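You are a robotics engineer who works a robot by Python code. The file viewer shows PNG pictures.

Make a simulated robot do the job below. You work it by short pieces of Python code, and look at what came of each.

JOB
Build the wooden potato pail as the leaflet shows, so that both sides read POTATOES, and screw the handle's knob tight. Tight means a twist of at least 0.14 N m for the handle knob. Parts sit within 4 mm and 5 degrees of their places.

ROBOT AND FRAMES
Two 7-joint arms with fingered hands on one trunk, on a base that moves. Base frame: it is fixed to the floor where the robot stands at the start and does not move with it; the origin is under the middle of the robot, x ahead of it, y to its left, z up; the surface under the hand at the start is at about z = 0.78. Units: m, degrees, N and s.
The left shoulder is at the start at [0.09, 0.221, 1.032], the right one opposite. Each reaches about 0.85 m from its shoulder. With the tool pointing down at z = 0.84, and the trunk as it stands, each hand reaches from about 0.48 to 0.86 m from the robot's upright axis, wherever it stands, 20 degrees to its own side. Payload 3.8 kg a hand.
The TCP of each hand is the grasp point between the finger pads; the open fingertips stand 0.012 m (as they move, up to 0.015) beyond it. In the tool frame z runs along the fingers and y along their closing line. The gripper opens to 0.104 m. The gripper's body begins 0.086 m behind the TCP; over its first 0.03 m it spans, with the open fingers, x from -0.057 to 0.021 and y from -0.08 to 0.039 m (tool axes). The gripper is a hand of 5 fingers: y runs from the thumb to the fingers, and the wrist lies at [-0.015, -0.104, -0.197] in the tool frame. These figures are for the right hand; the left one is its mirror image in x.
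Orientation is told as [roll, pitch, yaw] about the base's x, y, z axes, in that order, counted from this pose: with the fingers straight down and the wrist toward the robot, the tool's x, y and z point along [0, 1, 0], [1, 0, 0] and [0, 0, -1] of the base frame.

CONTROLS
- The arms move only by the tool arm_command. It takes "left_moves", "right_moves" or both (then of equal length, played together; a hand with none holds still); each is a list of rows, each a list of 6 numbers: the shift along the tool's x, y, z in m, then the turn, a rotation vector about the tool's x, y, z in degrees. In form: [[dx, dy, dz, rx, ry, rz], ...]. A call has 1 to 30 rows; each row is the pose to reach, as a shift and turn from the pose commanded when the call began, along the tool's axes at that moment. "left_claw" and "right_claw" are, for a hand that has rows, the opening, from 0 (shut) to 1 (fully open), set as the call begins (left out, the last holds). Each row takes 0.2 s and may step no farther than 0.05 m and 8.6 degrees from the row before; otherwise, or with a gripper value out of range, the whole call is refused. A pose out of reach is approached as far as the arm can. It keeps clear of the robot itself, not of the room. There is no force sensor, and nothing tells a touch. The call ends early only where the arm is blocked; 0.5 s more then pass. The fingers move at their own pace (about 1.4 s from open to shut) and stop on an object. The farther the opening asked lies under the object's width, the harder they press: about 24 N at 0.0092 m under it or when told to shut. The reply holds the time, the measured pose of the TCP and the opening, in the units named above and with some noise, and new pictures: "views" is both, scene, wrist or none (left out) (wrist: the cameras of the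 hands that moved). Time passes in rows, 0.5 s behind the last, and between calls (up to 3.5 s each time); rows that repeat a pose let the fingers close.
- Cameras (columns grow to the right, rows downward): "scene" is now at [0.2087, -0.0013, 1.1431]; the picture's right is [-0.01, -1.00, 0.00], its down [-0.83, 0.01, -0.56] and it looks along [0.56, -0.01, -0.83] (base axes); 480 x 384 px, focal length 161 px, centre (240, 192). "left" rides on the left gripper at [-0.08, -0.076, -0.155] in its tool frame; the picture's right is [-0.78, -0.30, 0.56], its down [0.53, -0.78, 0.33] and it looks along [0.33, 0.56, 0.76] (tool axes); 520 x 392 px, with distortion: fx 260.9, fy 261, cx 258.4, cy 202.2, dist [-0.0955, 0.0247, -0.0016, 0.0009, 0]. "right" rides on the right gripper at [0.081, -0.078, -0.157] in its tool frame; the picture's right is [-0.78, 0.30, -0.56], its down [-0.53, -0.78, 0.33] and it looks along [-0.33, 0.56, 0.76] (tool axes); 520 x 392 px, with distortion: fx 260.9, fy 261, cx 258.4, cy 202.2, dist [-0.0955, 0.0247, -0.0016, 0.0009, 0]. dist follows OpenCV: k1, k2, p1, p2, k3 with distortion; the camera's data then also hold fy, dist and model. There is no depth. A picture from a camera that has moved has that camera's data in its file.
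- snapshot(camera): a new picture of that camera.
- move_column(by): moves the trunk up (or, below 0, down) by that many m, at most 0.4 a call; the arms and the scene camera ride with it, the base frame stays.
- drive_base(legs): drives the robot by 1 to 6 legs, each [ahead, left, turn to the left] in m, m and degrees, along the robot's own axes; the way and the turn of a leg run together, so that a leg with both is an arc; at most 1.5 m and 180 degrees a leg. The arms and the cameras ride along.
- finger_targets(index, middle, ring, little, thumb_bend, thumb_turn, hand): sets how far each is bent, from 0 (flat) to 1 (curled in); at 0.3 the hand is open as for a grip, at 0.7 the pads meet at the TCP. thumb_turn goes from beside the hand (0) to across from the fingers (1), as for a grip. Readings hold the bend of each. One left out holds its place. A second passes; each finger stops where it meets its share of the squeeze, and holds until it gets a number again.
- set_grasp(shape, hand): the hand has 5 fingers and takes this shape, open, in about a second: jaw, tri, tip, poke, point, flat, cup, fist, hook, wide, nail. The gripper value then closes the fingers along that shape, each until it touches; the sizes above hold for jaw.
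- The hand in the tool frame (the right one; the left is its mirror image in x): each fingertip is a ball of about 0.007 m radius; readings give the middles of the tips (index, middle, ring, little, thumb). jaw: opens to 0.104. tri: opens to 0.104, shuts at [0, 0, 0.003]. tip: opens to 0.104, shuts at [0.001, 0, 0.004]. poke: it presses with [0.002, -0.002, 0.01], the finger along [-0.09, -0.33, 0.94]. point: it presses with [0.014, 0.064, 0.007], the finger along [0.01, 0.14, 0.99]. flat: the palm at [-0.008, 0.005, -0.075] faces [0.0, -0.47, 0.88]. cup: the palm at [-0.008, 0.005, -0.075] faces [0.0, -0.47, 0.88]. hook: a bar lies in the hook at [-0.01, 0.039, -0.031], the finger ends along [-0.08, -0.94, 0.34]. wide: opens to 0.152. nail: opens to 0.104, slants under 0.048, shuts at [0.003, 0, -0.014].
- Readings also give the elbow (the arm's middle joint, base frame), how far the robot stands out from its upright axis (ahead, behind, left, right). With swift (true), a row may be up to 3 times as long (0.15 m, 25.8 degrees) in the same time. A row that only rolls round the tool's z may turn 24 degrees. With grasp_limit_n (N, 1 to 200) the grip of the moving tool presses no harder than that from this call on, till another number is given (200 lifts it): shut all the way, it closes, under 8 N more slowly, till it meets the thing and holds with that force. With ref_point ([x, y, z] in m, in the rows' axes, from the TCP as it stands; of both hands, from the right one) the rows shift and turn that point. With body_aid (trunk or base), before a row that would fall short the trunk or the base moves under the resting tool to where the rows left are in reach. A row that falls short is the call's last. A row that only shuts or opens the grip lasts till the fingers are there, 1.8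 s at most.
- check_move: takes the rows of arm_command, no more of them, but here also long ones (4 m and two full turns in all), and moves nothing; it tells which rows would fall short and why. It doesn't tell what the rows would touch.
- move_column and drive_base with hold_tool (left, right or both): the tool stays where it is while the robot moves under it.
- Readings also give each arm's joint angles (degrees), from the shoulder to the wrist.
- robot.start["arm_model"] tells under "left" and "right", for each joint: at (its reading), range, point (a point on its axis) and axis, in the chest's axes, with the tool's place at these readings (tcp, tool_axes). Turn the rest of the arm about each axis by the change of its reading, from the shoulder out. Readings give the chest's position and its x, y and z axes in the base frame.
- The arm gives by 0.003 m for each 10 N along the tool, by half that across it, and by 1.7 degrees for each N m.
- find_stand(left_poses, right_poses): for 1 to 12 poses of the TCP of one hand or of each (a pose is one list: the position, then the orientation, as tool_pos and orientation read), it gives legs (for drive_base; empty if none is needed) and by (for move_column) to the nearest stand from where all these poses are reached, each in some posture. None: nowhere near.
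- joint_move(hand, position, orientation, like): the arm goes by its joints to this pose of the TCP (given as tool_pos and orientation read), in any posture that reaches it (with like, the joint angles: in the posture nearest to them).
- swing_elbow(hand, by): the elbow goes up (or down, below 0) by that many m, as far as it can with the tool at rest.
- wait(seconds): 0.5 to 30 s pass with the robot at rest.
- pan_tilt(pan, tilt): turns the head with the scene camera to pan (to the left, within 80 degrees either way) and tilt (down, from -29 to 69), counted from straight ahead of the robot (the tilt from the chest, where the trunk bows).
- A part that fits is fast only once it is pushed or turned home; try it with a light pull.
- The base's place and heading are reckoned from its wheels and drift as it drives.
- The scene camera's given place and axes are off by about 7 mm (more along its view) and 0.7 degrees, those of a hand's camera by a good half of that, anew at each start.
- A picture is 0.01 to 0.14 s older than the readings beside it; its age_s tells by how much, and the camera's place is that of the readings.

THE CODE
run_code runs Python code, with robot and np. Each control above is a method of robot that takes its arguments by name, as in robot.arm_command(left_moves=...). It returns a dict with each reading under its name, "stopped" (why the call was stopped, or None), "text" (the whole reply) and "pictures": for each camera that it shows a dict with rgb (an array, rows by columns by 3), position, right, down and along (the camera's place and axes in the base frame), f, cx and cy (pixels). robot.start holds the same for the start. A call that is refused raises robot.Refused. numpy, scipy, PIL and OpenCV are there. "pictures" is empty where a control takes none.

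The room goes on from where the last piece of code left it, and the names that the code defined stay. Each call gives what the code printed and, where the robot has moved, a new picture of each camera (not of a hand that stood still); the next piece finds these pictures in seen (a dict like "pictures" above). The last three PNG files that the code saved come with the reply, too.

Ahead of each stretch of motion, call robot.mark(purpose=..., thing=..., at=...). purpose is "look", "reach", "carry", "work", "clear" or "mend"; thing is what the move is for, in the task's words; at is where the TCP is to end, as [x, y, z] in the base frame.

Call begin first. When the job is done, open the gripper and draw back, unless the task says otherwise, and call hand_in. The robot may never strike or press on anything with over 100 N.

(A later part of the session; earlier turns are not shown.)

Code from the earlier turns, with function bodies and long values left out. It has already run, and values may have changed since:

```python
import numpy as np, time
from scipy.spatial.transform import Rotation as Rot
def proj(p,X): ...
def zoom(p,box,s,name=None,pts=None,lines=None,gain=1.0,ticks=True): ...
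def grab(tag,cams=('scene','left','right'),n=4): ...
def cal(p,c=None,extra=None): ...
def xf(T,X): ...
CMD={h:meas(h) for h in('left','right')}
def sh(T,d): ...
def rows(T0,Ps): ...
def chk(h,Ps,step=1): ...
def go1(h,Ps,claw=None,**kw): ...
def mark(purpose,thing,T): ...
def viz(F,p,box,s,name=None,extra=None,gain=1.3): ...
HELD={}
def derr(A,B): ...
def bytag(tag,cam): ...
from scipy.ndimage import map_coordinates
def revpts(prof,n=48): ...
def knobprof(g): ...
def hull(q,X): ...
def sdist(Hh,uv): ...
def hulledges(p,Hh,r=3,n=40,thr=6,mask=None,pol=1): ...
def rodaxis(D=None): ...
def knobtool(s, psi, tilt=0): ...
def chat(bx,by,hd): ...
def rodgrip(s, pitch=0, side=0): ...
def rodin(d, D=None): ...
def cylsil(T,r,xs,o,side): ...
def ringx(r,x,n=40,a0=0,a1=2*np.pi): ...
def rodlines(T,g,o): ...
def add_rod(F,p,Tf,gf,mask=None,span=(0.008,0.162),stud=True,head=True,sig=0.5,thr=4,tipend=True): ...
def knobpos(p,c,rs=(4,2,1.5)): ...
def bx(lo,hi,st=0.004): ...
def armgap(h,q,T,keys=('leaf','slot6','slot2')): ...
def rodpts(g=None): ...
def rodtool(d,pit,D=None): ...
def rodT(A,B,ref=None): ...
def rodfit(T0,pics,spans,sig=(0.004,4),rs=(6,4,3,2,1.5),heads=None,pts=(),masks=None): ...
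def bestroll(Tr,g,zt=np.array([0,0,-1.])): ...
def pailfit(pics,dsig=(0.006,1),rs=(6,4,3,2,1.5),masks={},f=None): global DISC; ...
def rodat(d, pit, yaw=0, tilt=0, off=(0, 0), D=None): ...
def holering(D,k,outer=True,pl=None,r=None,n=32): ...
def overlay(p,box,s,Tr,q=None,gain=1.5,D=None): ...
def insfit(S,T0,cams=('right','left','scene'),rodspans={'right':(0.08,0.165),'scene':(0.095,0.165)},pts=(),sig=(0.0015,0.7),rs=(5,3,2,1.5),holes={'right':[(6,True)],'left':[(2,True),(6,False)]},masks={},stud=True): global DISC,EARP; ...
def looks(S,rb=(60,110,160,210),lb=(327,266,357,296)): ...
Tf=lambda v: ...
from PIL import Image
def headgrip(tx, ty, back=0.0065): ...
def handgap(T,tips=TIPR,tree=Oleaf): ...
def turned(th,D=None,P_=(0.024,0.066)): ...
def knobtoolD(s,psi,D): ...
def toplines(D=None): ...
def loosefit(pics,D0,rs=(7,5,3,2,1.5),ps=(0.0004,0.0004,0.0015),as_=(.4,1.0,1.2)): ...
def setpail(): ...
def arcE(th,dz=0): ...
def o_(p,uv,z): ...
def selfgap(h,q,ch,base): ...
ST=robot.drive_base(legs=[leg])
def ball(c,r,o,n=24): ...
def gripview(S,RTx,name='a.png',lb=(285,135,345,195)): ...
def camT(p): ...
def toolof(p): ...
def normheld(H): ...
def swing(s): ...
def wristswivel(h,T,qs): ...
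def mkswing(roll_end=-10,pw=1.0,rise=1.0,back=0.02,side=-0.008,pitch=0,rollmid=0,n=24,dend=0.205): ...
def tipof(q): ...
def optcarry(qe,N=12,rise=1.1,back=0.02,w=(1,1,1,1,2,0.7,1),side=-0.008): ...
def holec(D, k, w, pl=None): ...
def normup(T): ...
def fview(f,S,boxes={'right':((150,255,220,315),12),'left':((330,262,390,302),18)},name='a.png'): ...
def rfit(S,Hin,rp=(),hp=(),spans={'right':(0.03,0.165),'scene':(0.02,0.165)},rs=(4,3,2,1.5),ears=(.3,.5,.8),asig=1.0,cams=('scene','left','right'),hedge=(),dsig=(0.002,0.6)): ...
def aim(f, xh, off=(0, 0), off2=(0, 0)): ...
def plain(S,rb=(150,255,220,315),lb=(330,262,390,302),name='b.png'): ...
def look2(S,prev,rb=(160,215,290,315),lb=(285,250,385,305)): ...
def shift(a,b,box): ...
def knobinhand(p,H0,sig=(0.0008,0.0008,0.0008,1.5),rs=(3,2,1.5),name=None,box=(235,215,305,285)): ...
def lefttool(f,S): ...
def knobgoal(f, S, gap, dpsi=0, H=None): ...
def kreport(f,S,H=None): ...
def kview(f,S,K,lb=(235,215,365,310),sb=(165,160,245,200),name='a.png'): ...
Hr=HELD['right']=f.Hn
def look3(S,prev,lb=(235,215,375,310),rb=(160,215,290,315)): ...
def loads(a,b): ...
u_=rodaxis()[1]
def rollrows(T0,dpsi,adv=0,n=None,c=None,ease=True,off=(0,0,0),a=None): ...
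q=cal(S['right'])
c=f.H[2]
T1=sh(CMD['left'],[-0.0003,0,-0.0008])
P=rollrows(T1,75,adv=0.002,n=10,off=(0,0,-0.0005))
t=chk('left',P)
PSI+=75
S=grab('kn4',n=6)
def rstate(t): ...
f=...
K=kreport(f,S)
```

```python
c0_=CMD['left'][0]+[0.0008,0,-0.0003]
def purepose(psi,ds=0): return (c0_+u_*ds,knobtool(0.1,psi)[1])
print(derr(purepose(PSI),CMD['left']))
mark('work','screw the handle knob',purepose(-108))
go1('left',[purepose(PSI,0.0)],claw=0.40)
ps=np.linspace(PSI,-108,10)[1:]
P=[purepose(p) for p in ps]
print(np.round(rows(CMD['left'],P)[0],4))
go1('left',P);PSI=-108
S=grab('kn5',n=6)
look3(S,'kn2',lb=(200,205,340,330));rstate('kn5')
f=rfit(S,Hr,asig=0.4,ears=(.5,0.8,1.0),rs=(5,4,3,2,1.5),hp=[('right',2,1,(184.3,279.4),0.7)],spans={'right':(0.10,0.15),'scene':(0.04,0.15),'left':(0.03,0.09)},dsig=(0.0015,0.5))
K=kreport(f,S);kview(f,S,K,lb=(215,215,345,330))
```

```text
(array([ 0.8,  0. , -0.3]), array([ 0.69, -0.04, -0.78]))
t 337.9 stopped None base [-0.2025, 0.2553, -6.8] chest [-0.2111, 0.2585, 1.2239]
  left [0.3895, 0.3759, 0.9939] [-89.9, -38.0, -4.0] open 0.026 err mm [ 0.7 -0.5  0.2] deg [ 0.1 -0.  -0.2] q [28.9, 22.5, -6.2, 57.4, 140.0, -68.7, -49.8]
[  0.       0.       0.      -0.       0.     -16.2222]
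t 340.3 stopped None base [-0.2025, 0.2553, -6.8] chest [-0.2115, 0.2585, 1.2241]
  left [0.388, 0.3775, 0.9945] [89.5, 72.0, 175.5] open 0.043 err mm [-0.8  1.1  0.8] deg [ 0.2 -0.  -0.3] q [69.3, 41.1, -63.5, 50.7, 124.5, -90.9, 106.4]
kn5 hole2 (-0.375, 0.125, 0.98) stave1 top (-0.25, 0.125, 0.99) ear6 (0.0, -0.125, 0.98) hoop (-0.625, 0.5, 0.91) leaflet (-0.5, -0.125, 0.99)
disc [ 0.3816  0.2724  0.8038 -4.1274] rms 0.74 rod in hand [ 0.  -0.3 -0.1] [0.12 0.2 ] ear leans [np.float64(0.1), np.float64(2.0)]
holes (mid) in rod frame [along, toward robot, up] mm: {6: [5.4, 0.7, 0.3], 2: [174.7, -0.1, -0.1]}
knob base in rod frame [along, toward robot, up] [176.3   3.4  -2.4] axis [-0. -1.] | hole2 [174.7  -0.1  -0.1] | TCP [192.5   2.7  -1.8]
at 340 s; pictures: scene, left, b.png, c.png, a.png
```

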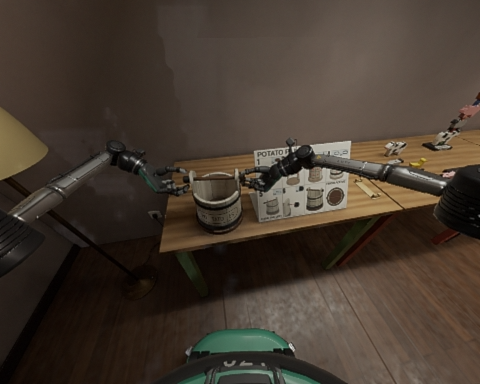

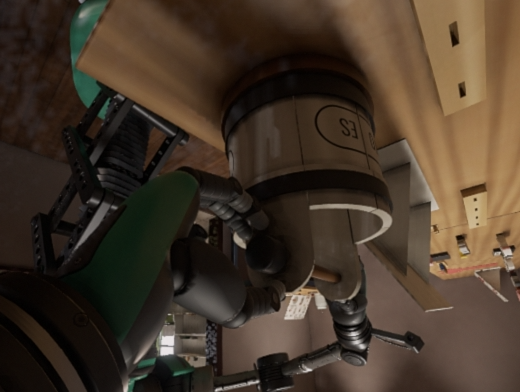

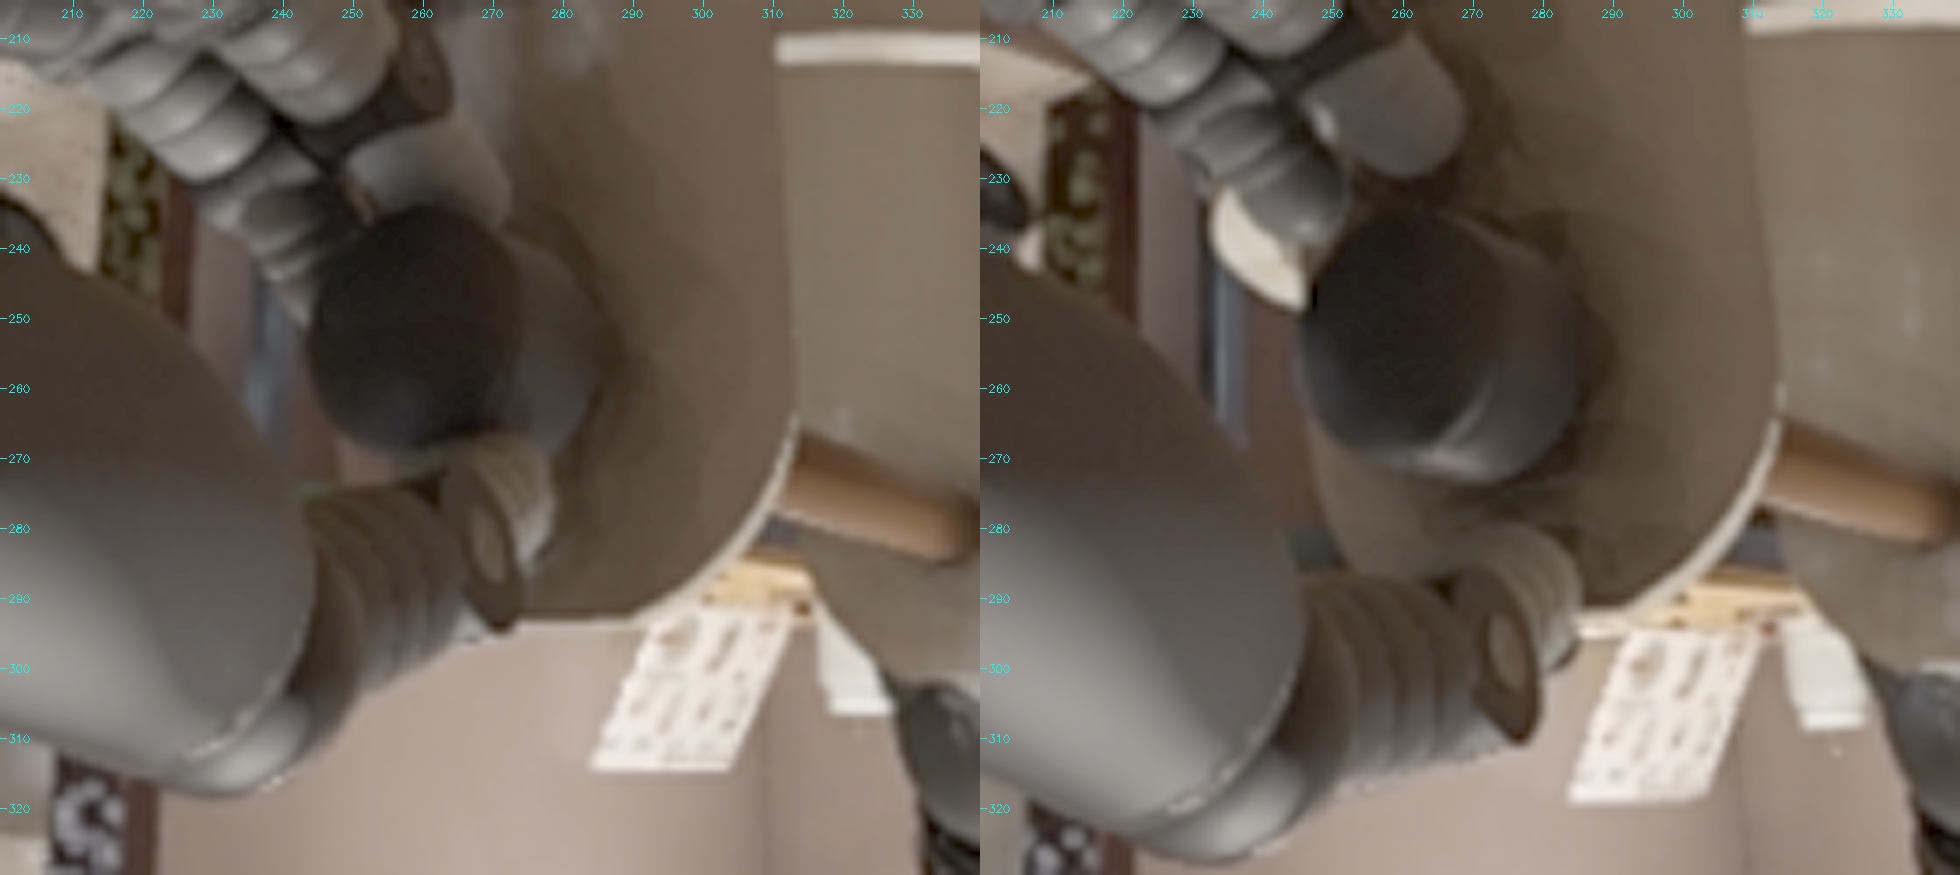

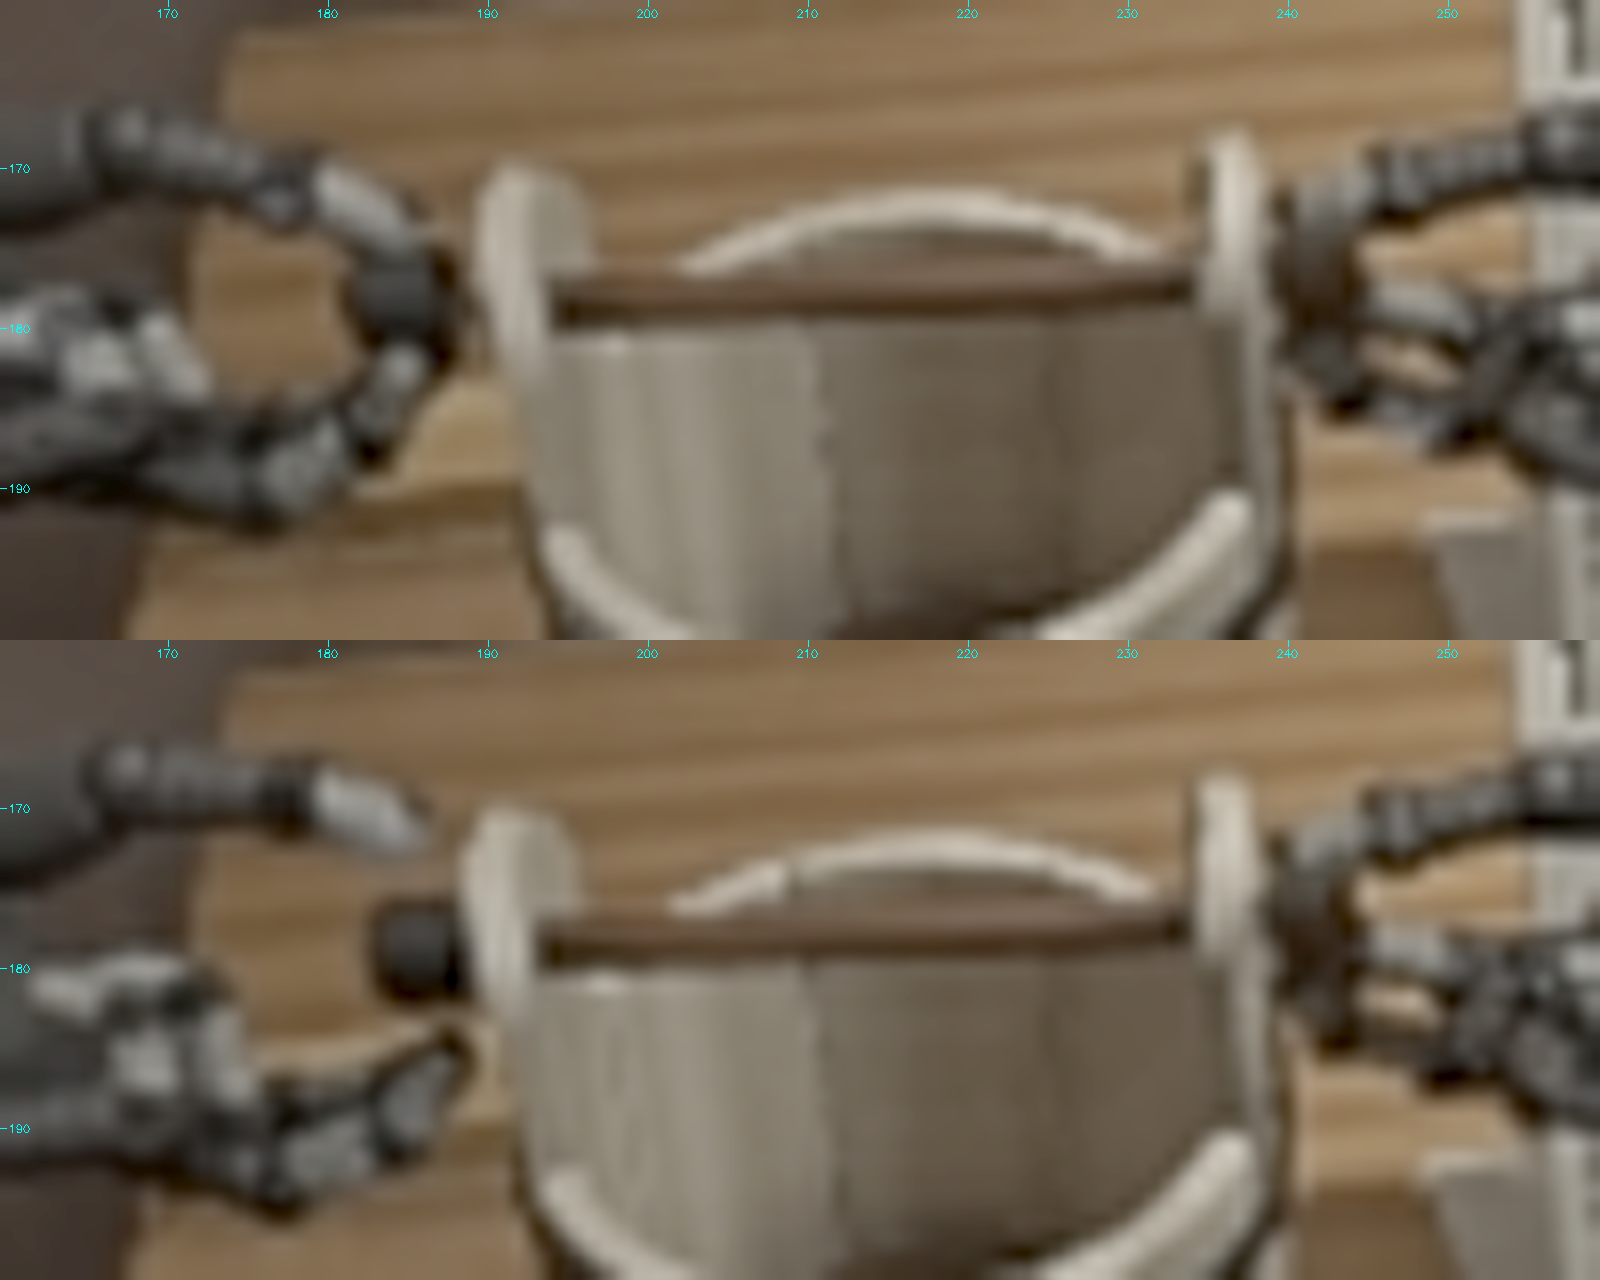

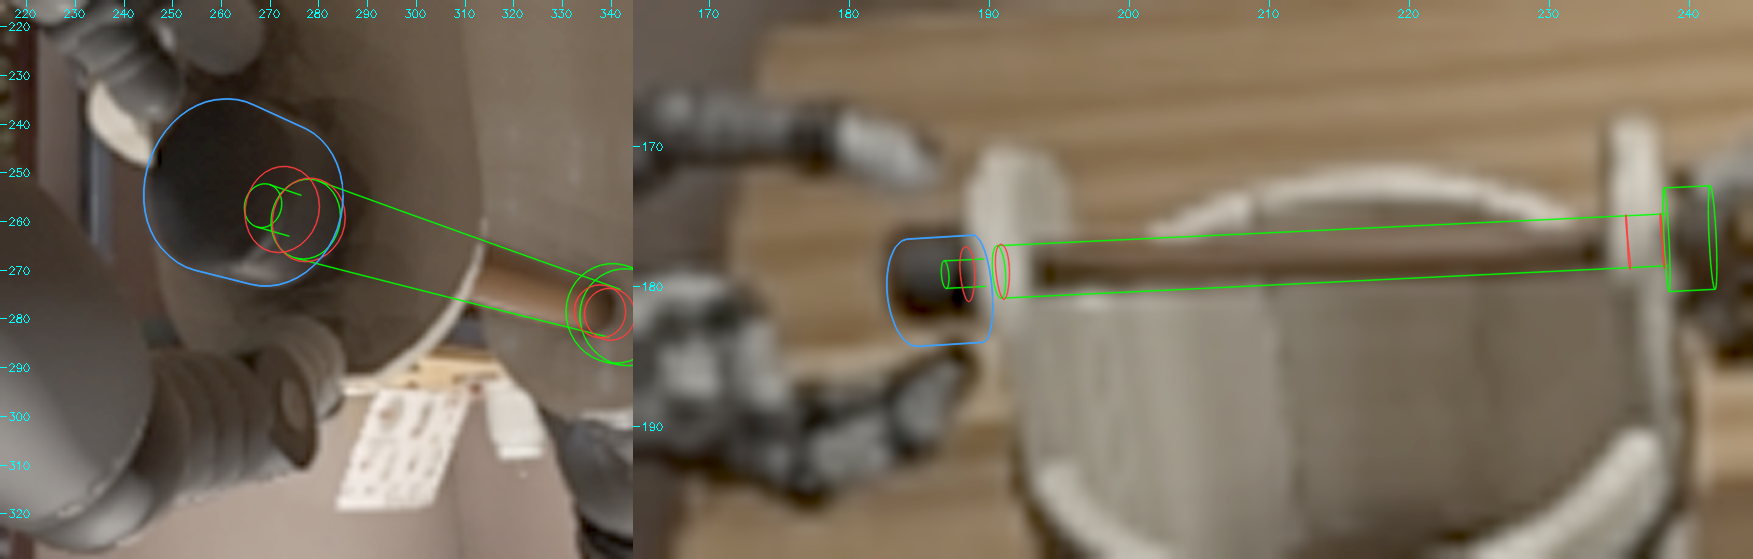

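```python
c0_=c0_-u_*0.0018+[0.0005,0,-0.0002]
mark('work','screw the handle knob',purepose(37))
go1('left',[purepose(PSI)]*3,claw=0.0,grasp_limit_n=16)
S=grab('kn6',n=4);print(ST['left_fingertips'])
w=np.r_[0.5,np.ones(11),0.5];s_=np.cumsum(w)/w.sum()
P=[purepose(PSI+145*s,-0.001*s) for s in s_]
try:
    go1('left',P)
except robot.Refused as e:
    print('refused',e);P=[purepose(PSI+145*s) for s in s_];go1('left',P)
PSI+=145
print(ST['left_fingertips'],ST['left_bend'],ST['right_tool_pos'],ST['right_orientation'],ST['right_fingertips'])
S=grab('kn7',n=6)
look3(S,'kn4',lb=(200,205,340,330));loads('kn4','kn7');rstate('kn7')
Image.fromarray(np.hstack([zoom(bytag(t,'right'),(160,190,295,315),7,gain=1.6) for t in('kn5','kn7')])).save('a.png')
```

```text
t 341.4 stopped None base [-0.2025, 0.2553, -6.8] chest [-0.2113, 0.2585, 1.2241]
  left [0.3883, 0.3733, 0.9936] [89.8, 71.8, 175.7] open 0.0148 err mm [-0.8 -1.3  0.1] deg [ 0.1  0.2 -0.4] q [69.1, 40.8, -63.4, 50.7, 124.4, -90.6, 106.3]
[[-0.0088, 0.0159, 0.0047], [0.0091, 0.0156, 0.0055], [0.025, -0.0075, -0.0552], [0.0359, -0.0082, -0.062], [-0.0001, -0.0213, 0.0044]]
t 344.4 stopped None base [-0.2025, 0.2553, -6.8] chest [-0.2112, 0.2584, 1.2239]
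  left [0.3884, 0.3732, 0.9928] [-89.9, -37.0, -3.4] open 0.017 err mm [-0.7 -0.4 -0.7] deg [ 0.1 -0.   0.4] q [27.8, 22.6, -6.4, 59.2, 140.0, -66.9, -49.0]
[[-0.0079, 0.0157, 0.0041], [0.0084, 0.0139, 0.0043], [0.0249, -0.0051, -0.0645], [0.0371, -0.0051, -0.0704], [-0.0005, -0.0178, 0.0028]] [0.62, 0.65, 1.0, 1.0, 0.61, 1.0] [0.3733, 0.174, 0.9947] [91.8, 79.7, -5.6] [[0.0094, 0.0161, 0.0034], [-0.0099, 0.0174, 0.004], [-0.0249, -0.0042, -0.0665], [-0.037, -0.0049, -0.0709], [-0.0001, -0.018, 0.003]]
left: thumb (0.0, 1.25, 0.86) index (1.25, 2.375, 0.77) knob top (-0.125, 0.625, 0.57) | right: thumb (0.125, 0.375, 0.99) head (0.0, 0.375, 0.94) leaflet (0.75, -1.0, 0.97) ear6 (0.125, 0.125, 0.83) ear2 (0.125, -0.5, 0.88)
kn7 hole2 (0.75, 0.75, 0.9) stave1 top (0.25, 0.125, 0.98) ear6 (1.0, 0.75, 0.89) hoop (-0.125, 0.75, 0.88) leaflet (0.75, -0.5, 0.98)
at 344 s; pictures: scene, left, b.png, c.png, a.png
```

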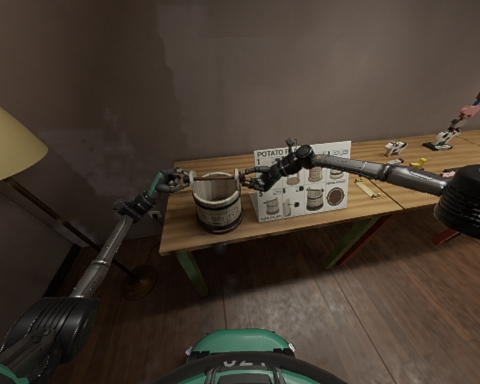

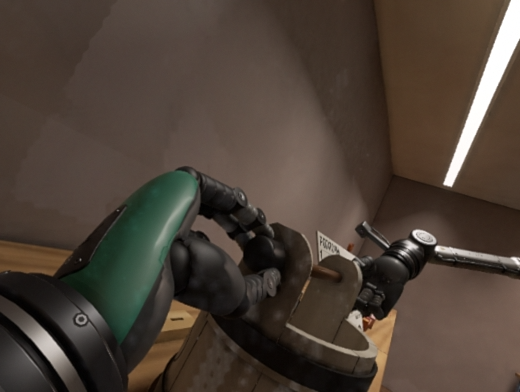

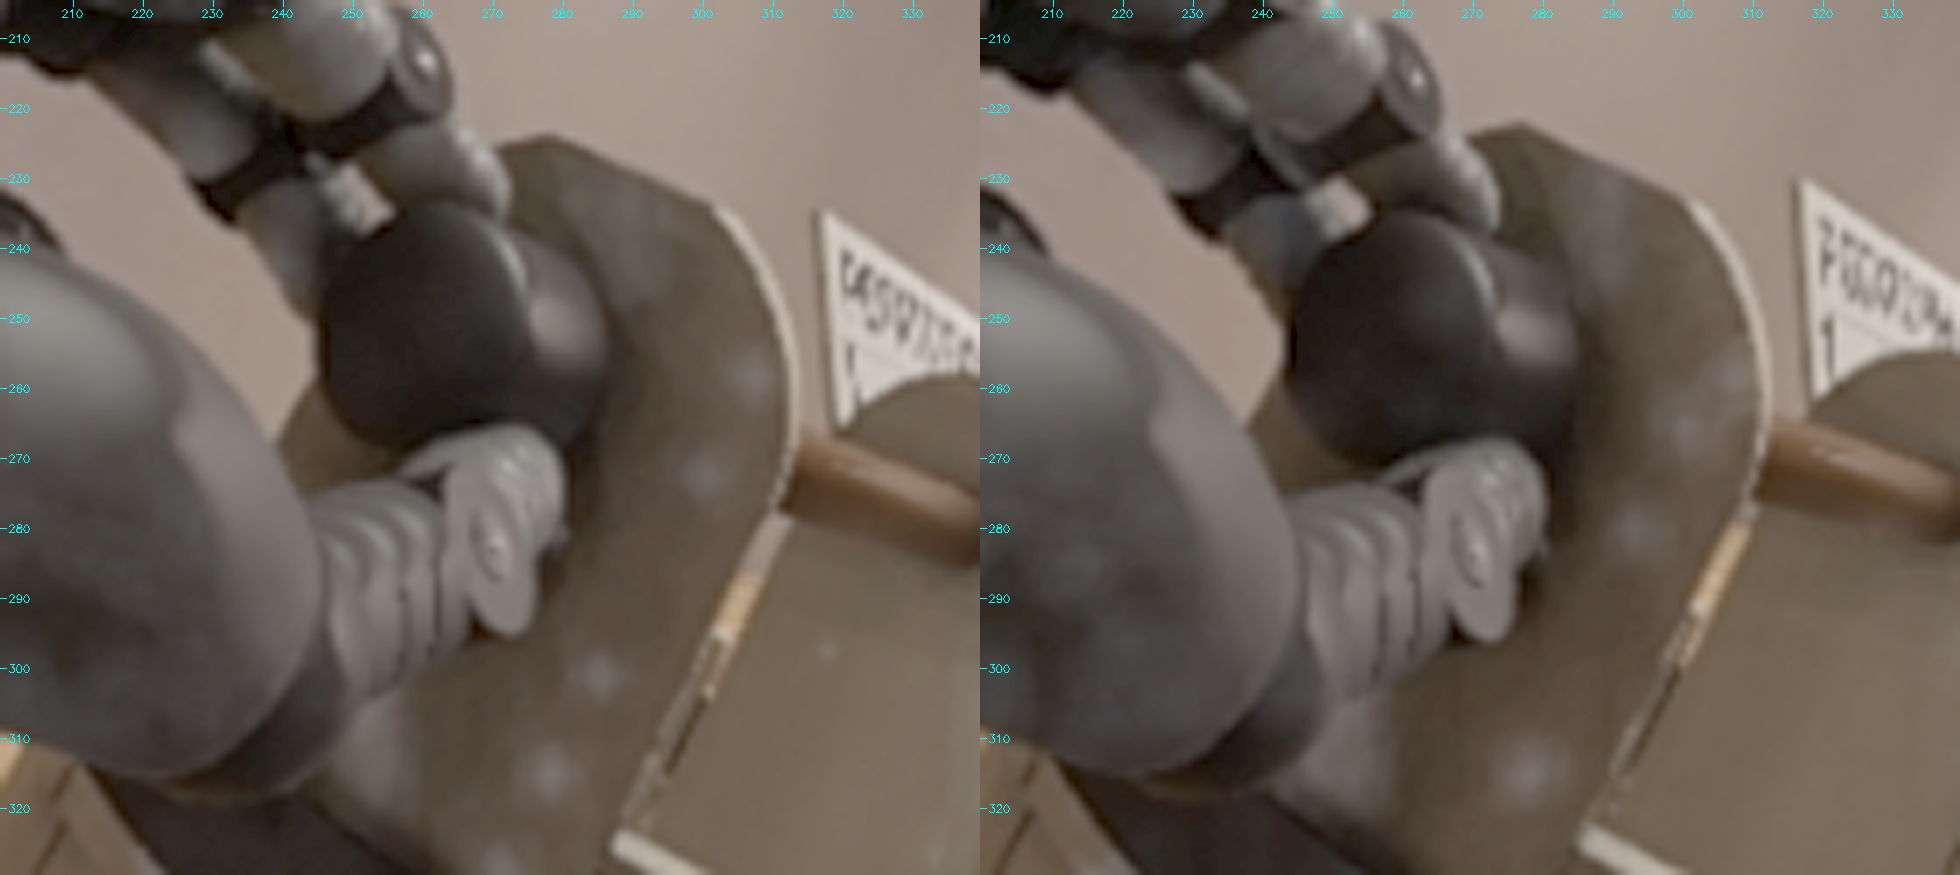

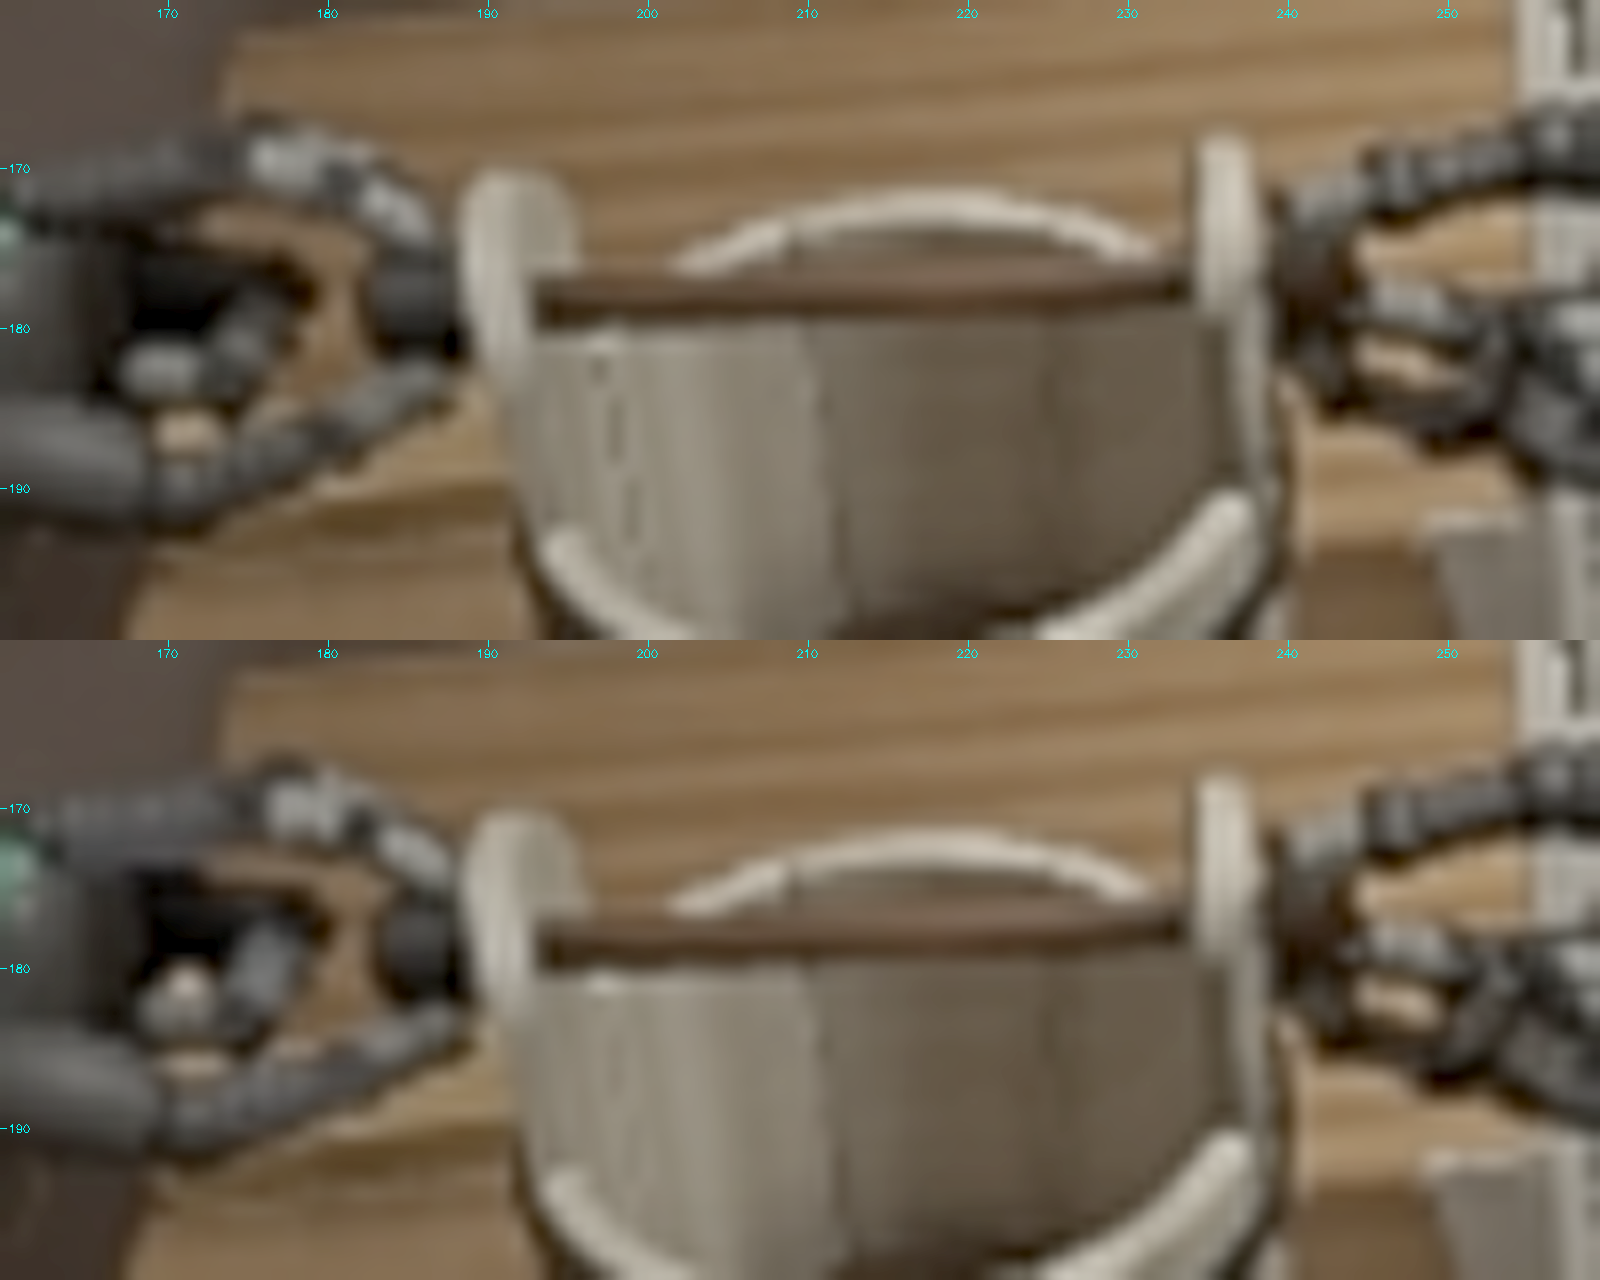

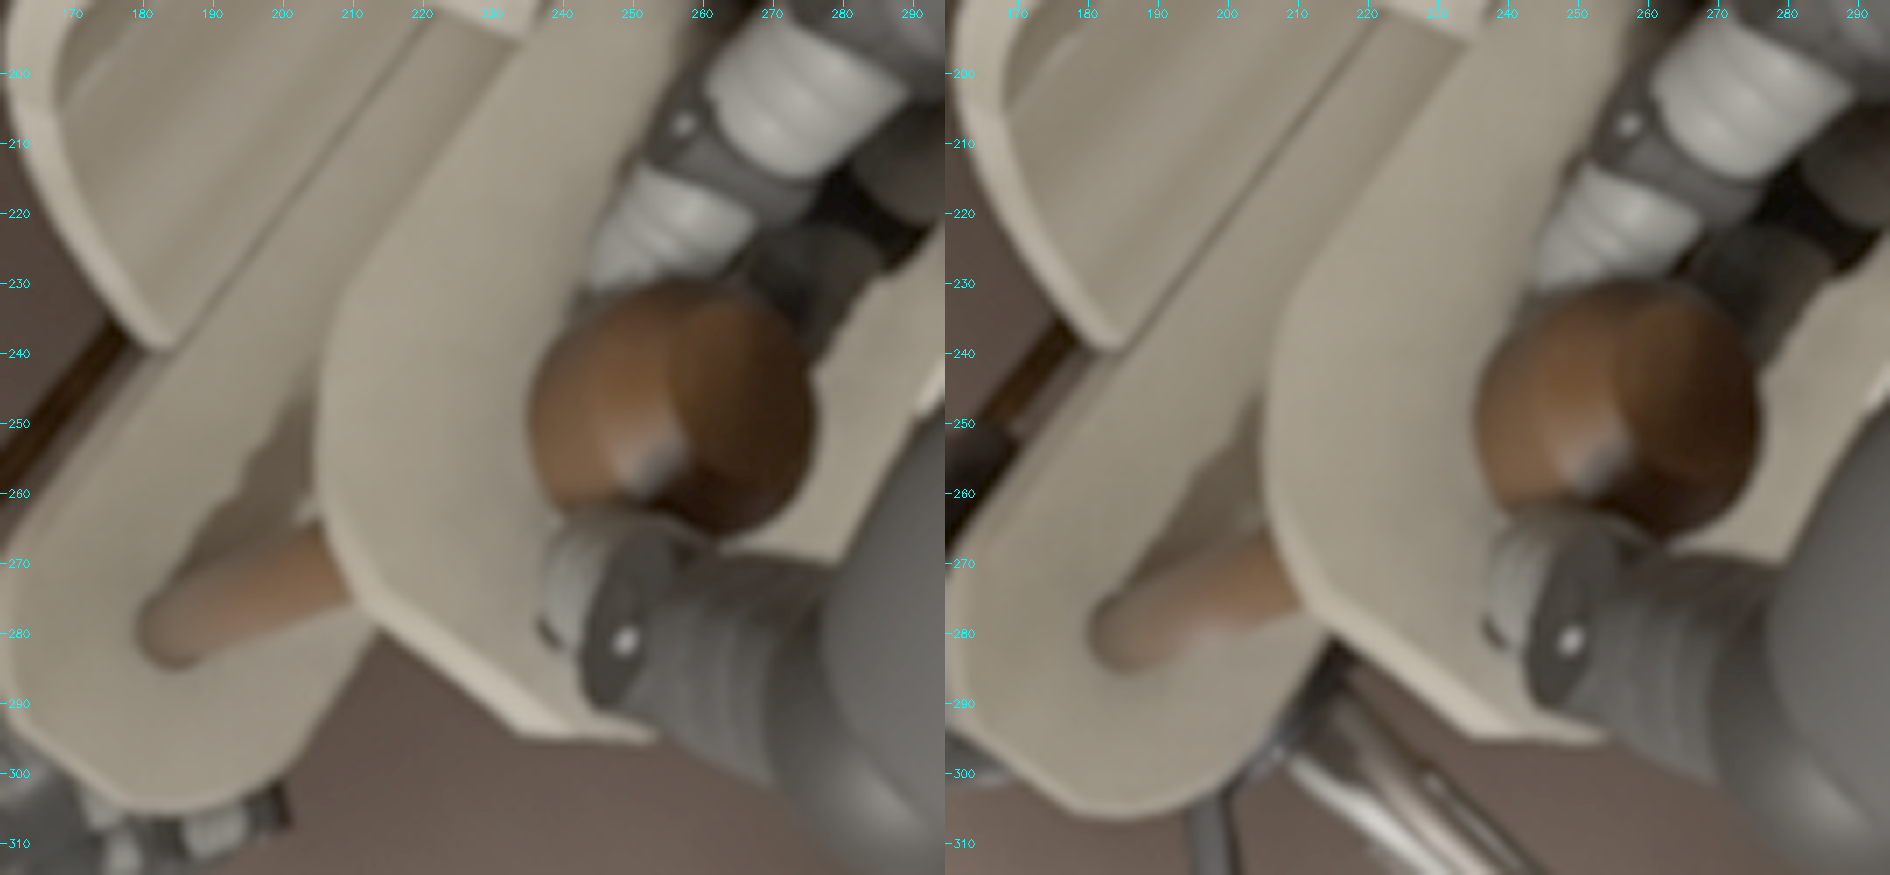

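```python
def knobedge(t):
    p=bytag(t,'scene');g=p['rgb'].astype(float);r=g[...,0]-0.5*g[...,2]
    out=[]
    for v in(178.4,179.2):
        xs=np.arange(180,186,0.02);val=map_coordinates(r,[xs*0+v,xs],order=3);d=np.gradient(val);out.append(xs[d.argmin()])
    ref=shift(bytag('kn0','scene'),p,(255,195,300,215))
    return round(np.mean(out)-ref[0],2),ref
for t in('kn0','kn1','kn2','kn4','kn5','kn6','kn7'):print(t,knobedge(t))
def back(ps0=-108):
    global PSI
    go1('left',[purepose(PSI)],claw=0.38,quiet=True)
    n=int(np.ceil(abs(PSI-ps0)/17));go1('left',[purepose(p) for p in np.linspace(PSI,ps0,n+1)[1:]]);PSI=ps0
def stroke(d,lim=16,adv=0.0,spd=12):
    global PSI,c0_
    go1('left',[purepose(PSI)]*3,claw=0.0,grasp_limit_n=lim,quiet=True)
    n=int(np.ceil(d/spd))+1;w=np.r_[0.5,np.ones(n-2),0.5];s_=np.cumsum(w)/w.sum()
    go1('left',[purepose(PSI+d*s,-adv*s) for s in s_]);PSI+=d;c0_=c0_-u_*adv
    print(ST['left_fingertips'][:2],ST['left_fingertips'][4],'|',ST['right_tool_pos'],ST['right_orientation'],ST['right_fingertips'][:2],ST['right_fingertips'][4])
c0_=c0_-u_*0.0005+[0.0005,0,0]
mark('work','screw the handle knob',purepose(37))
back()
S=grab('kn8',n=6);print(knobedge('kn8'))
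stroke(145,adv=0.0005)
S=grab('kn9',n=6);print(knobedge('kn9'))
look3(S,'kn7',lb=(200,205,340,330));loads('kn7','kn9');rstate('kn8');rstate('kn9')
Image.fromarray(np.hstack([zoom(bytag(t,'right'),(160,190,295,315),7,gain=1.6) for t in('kn8','kn9')])).save('a.png')
```

```text
kn0 (np.float64(180.0), (0.0, 0.0, 1.0))
kn1 (np.float64(180.54), (0.0, 0.0, 1.0))
kn2 (np.float64(180.63), (0.0, 0.0, 1.0))
kn4 (np.float64(181.58), (0.0, 0.0, 1.0))
kn5 (np.float64(182.4), (0.0, 0.0, 1.0))
kn6 (np.float64(182.55), (0.0, 0.0, 1.0))
kn7 (np.float64(182.44), (0.0, 0.0, 1.0))
t 348.4 stopped None base [-0.2025, 0.2553, -6.8] chest [-0.211, 0.2581, 1.2239]
  left [0.3881, 0.3742, 0.9952] [88.9, 72.1, 175.2] open 0.0395 err mm [-1.5  0.1  1.7] deg [ 0.3 -0.1 -0. ] q [68.8, 41.0, -62.6, 51.3, 123.7, -90.7, 106.8]
(np.float64(182.52), (0.0, 0.0, 1.0))
t 353.3 stopped None base [-0.2025, 0.2553, -6.8] chest [-0.21, 0.2581, 1.2238]
  left [0.3903, 0.3731, 0.9931] [-90.0, -37.0, -3.4] open 0.0176 err mm [ 0.7 -0.5 -0.4] deg [ 0.  -0.   0.3] q [28.1, 23.0, -7.3, 58.9, 141.0, -66.7, -49.4]
[[-0.0089, 0.0156, 0.0041], [0.0088, 0.0139, 0.0039]] [-0.0005, -0.0182, 0.0035] | [0.3734, 0.1731, 0.9945] [91.9, 79.8, -5.5] [[0.0094, 0.0161, 0.0034], [-0.0099, 0.0174, 0.004]] [-0.0001, -0.018, 0.003]
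(np.float64(182.69), (0.0, 0.125, 0.98))
left: thumb (0.5, -0.625, 0.94) index (0.5, -1.25, 0.85) knob top (0.875, 0.0, 0.83) | right: thumb (0.125, 0.125, 0.99) head (0.125, 0.25, 0.88) leaflet (-0.75, 2.125, 0.92) ear6 (-0.625, -0.5, 0.92) ear2 (-0.875, -0.25, 0.87)
kn8 hole2 (0.25, 0.375, 0.93) stave1 top (-0.125, 0.125, 0.99) ear6 (0.5, 0.125, 0.97) hoop (-0.125, 0.75, 0.97) leaflet (0.125, 1.125, 0.99)
kn9 hole2 (-0.125, 0.5, 0.87) stave1 top (0.0, 0.375, 0.98) ear6 (0.5, 0.25, 0.87) hoop (0.125, 1.125, 0.97) leaflet (0.0, 1.75, 0.97)
at 353 s; pictures: scene, b.png, c.png, a.png
```

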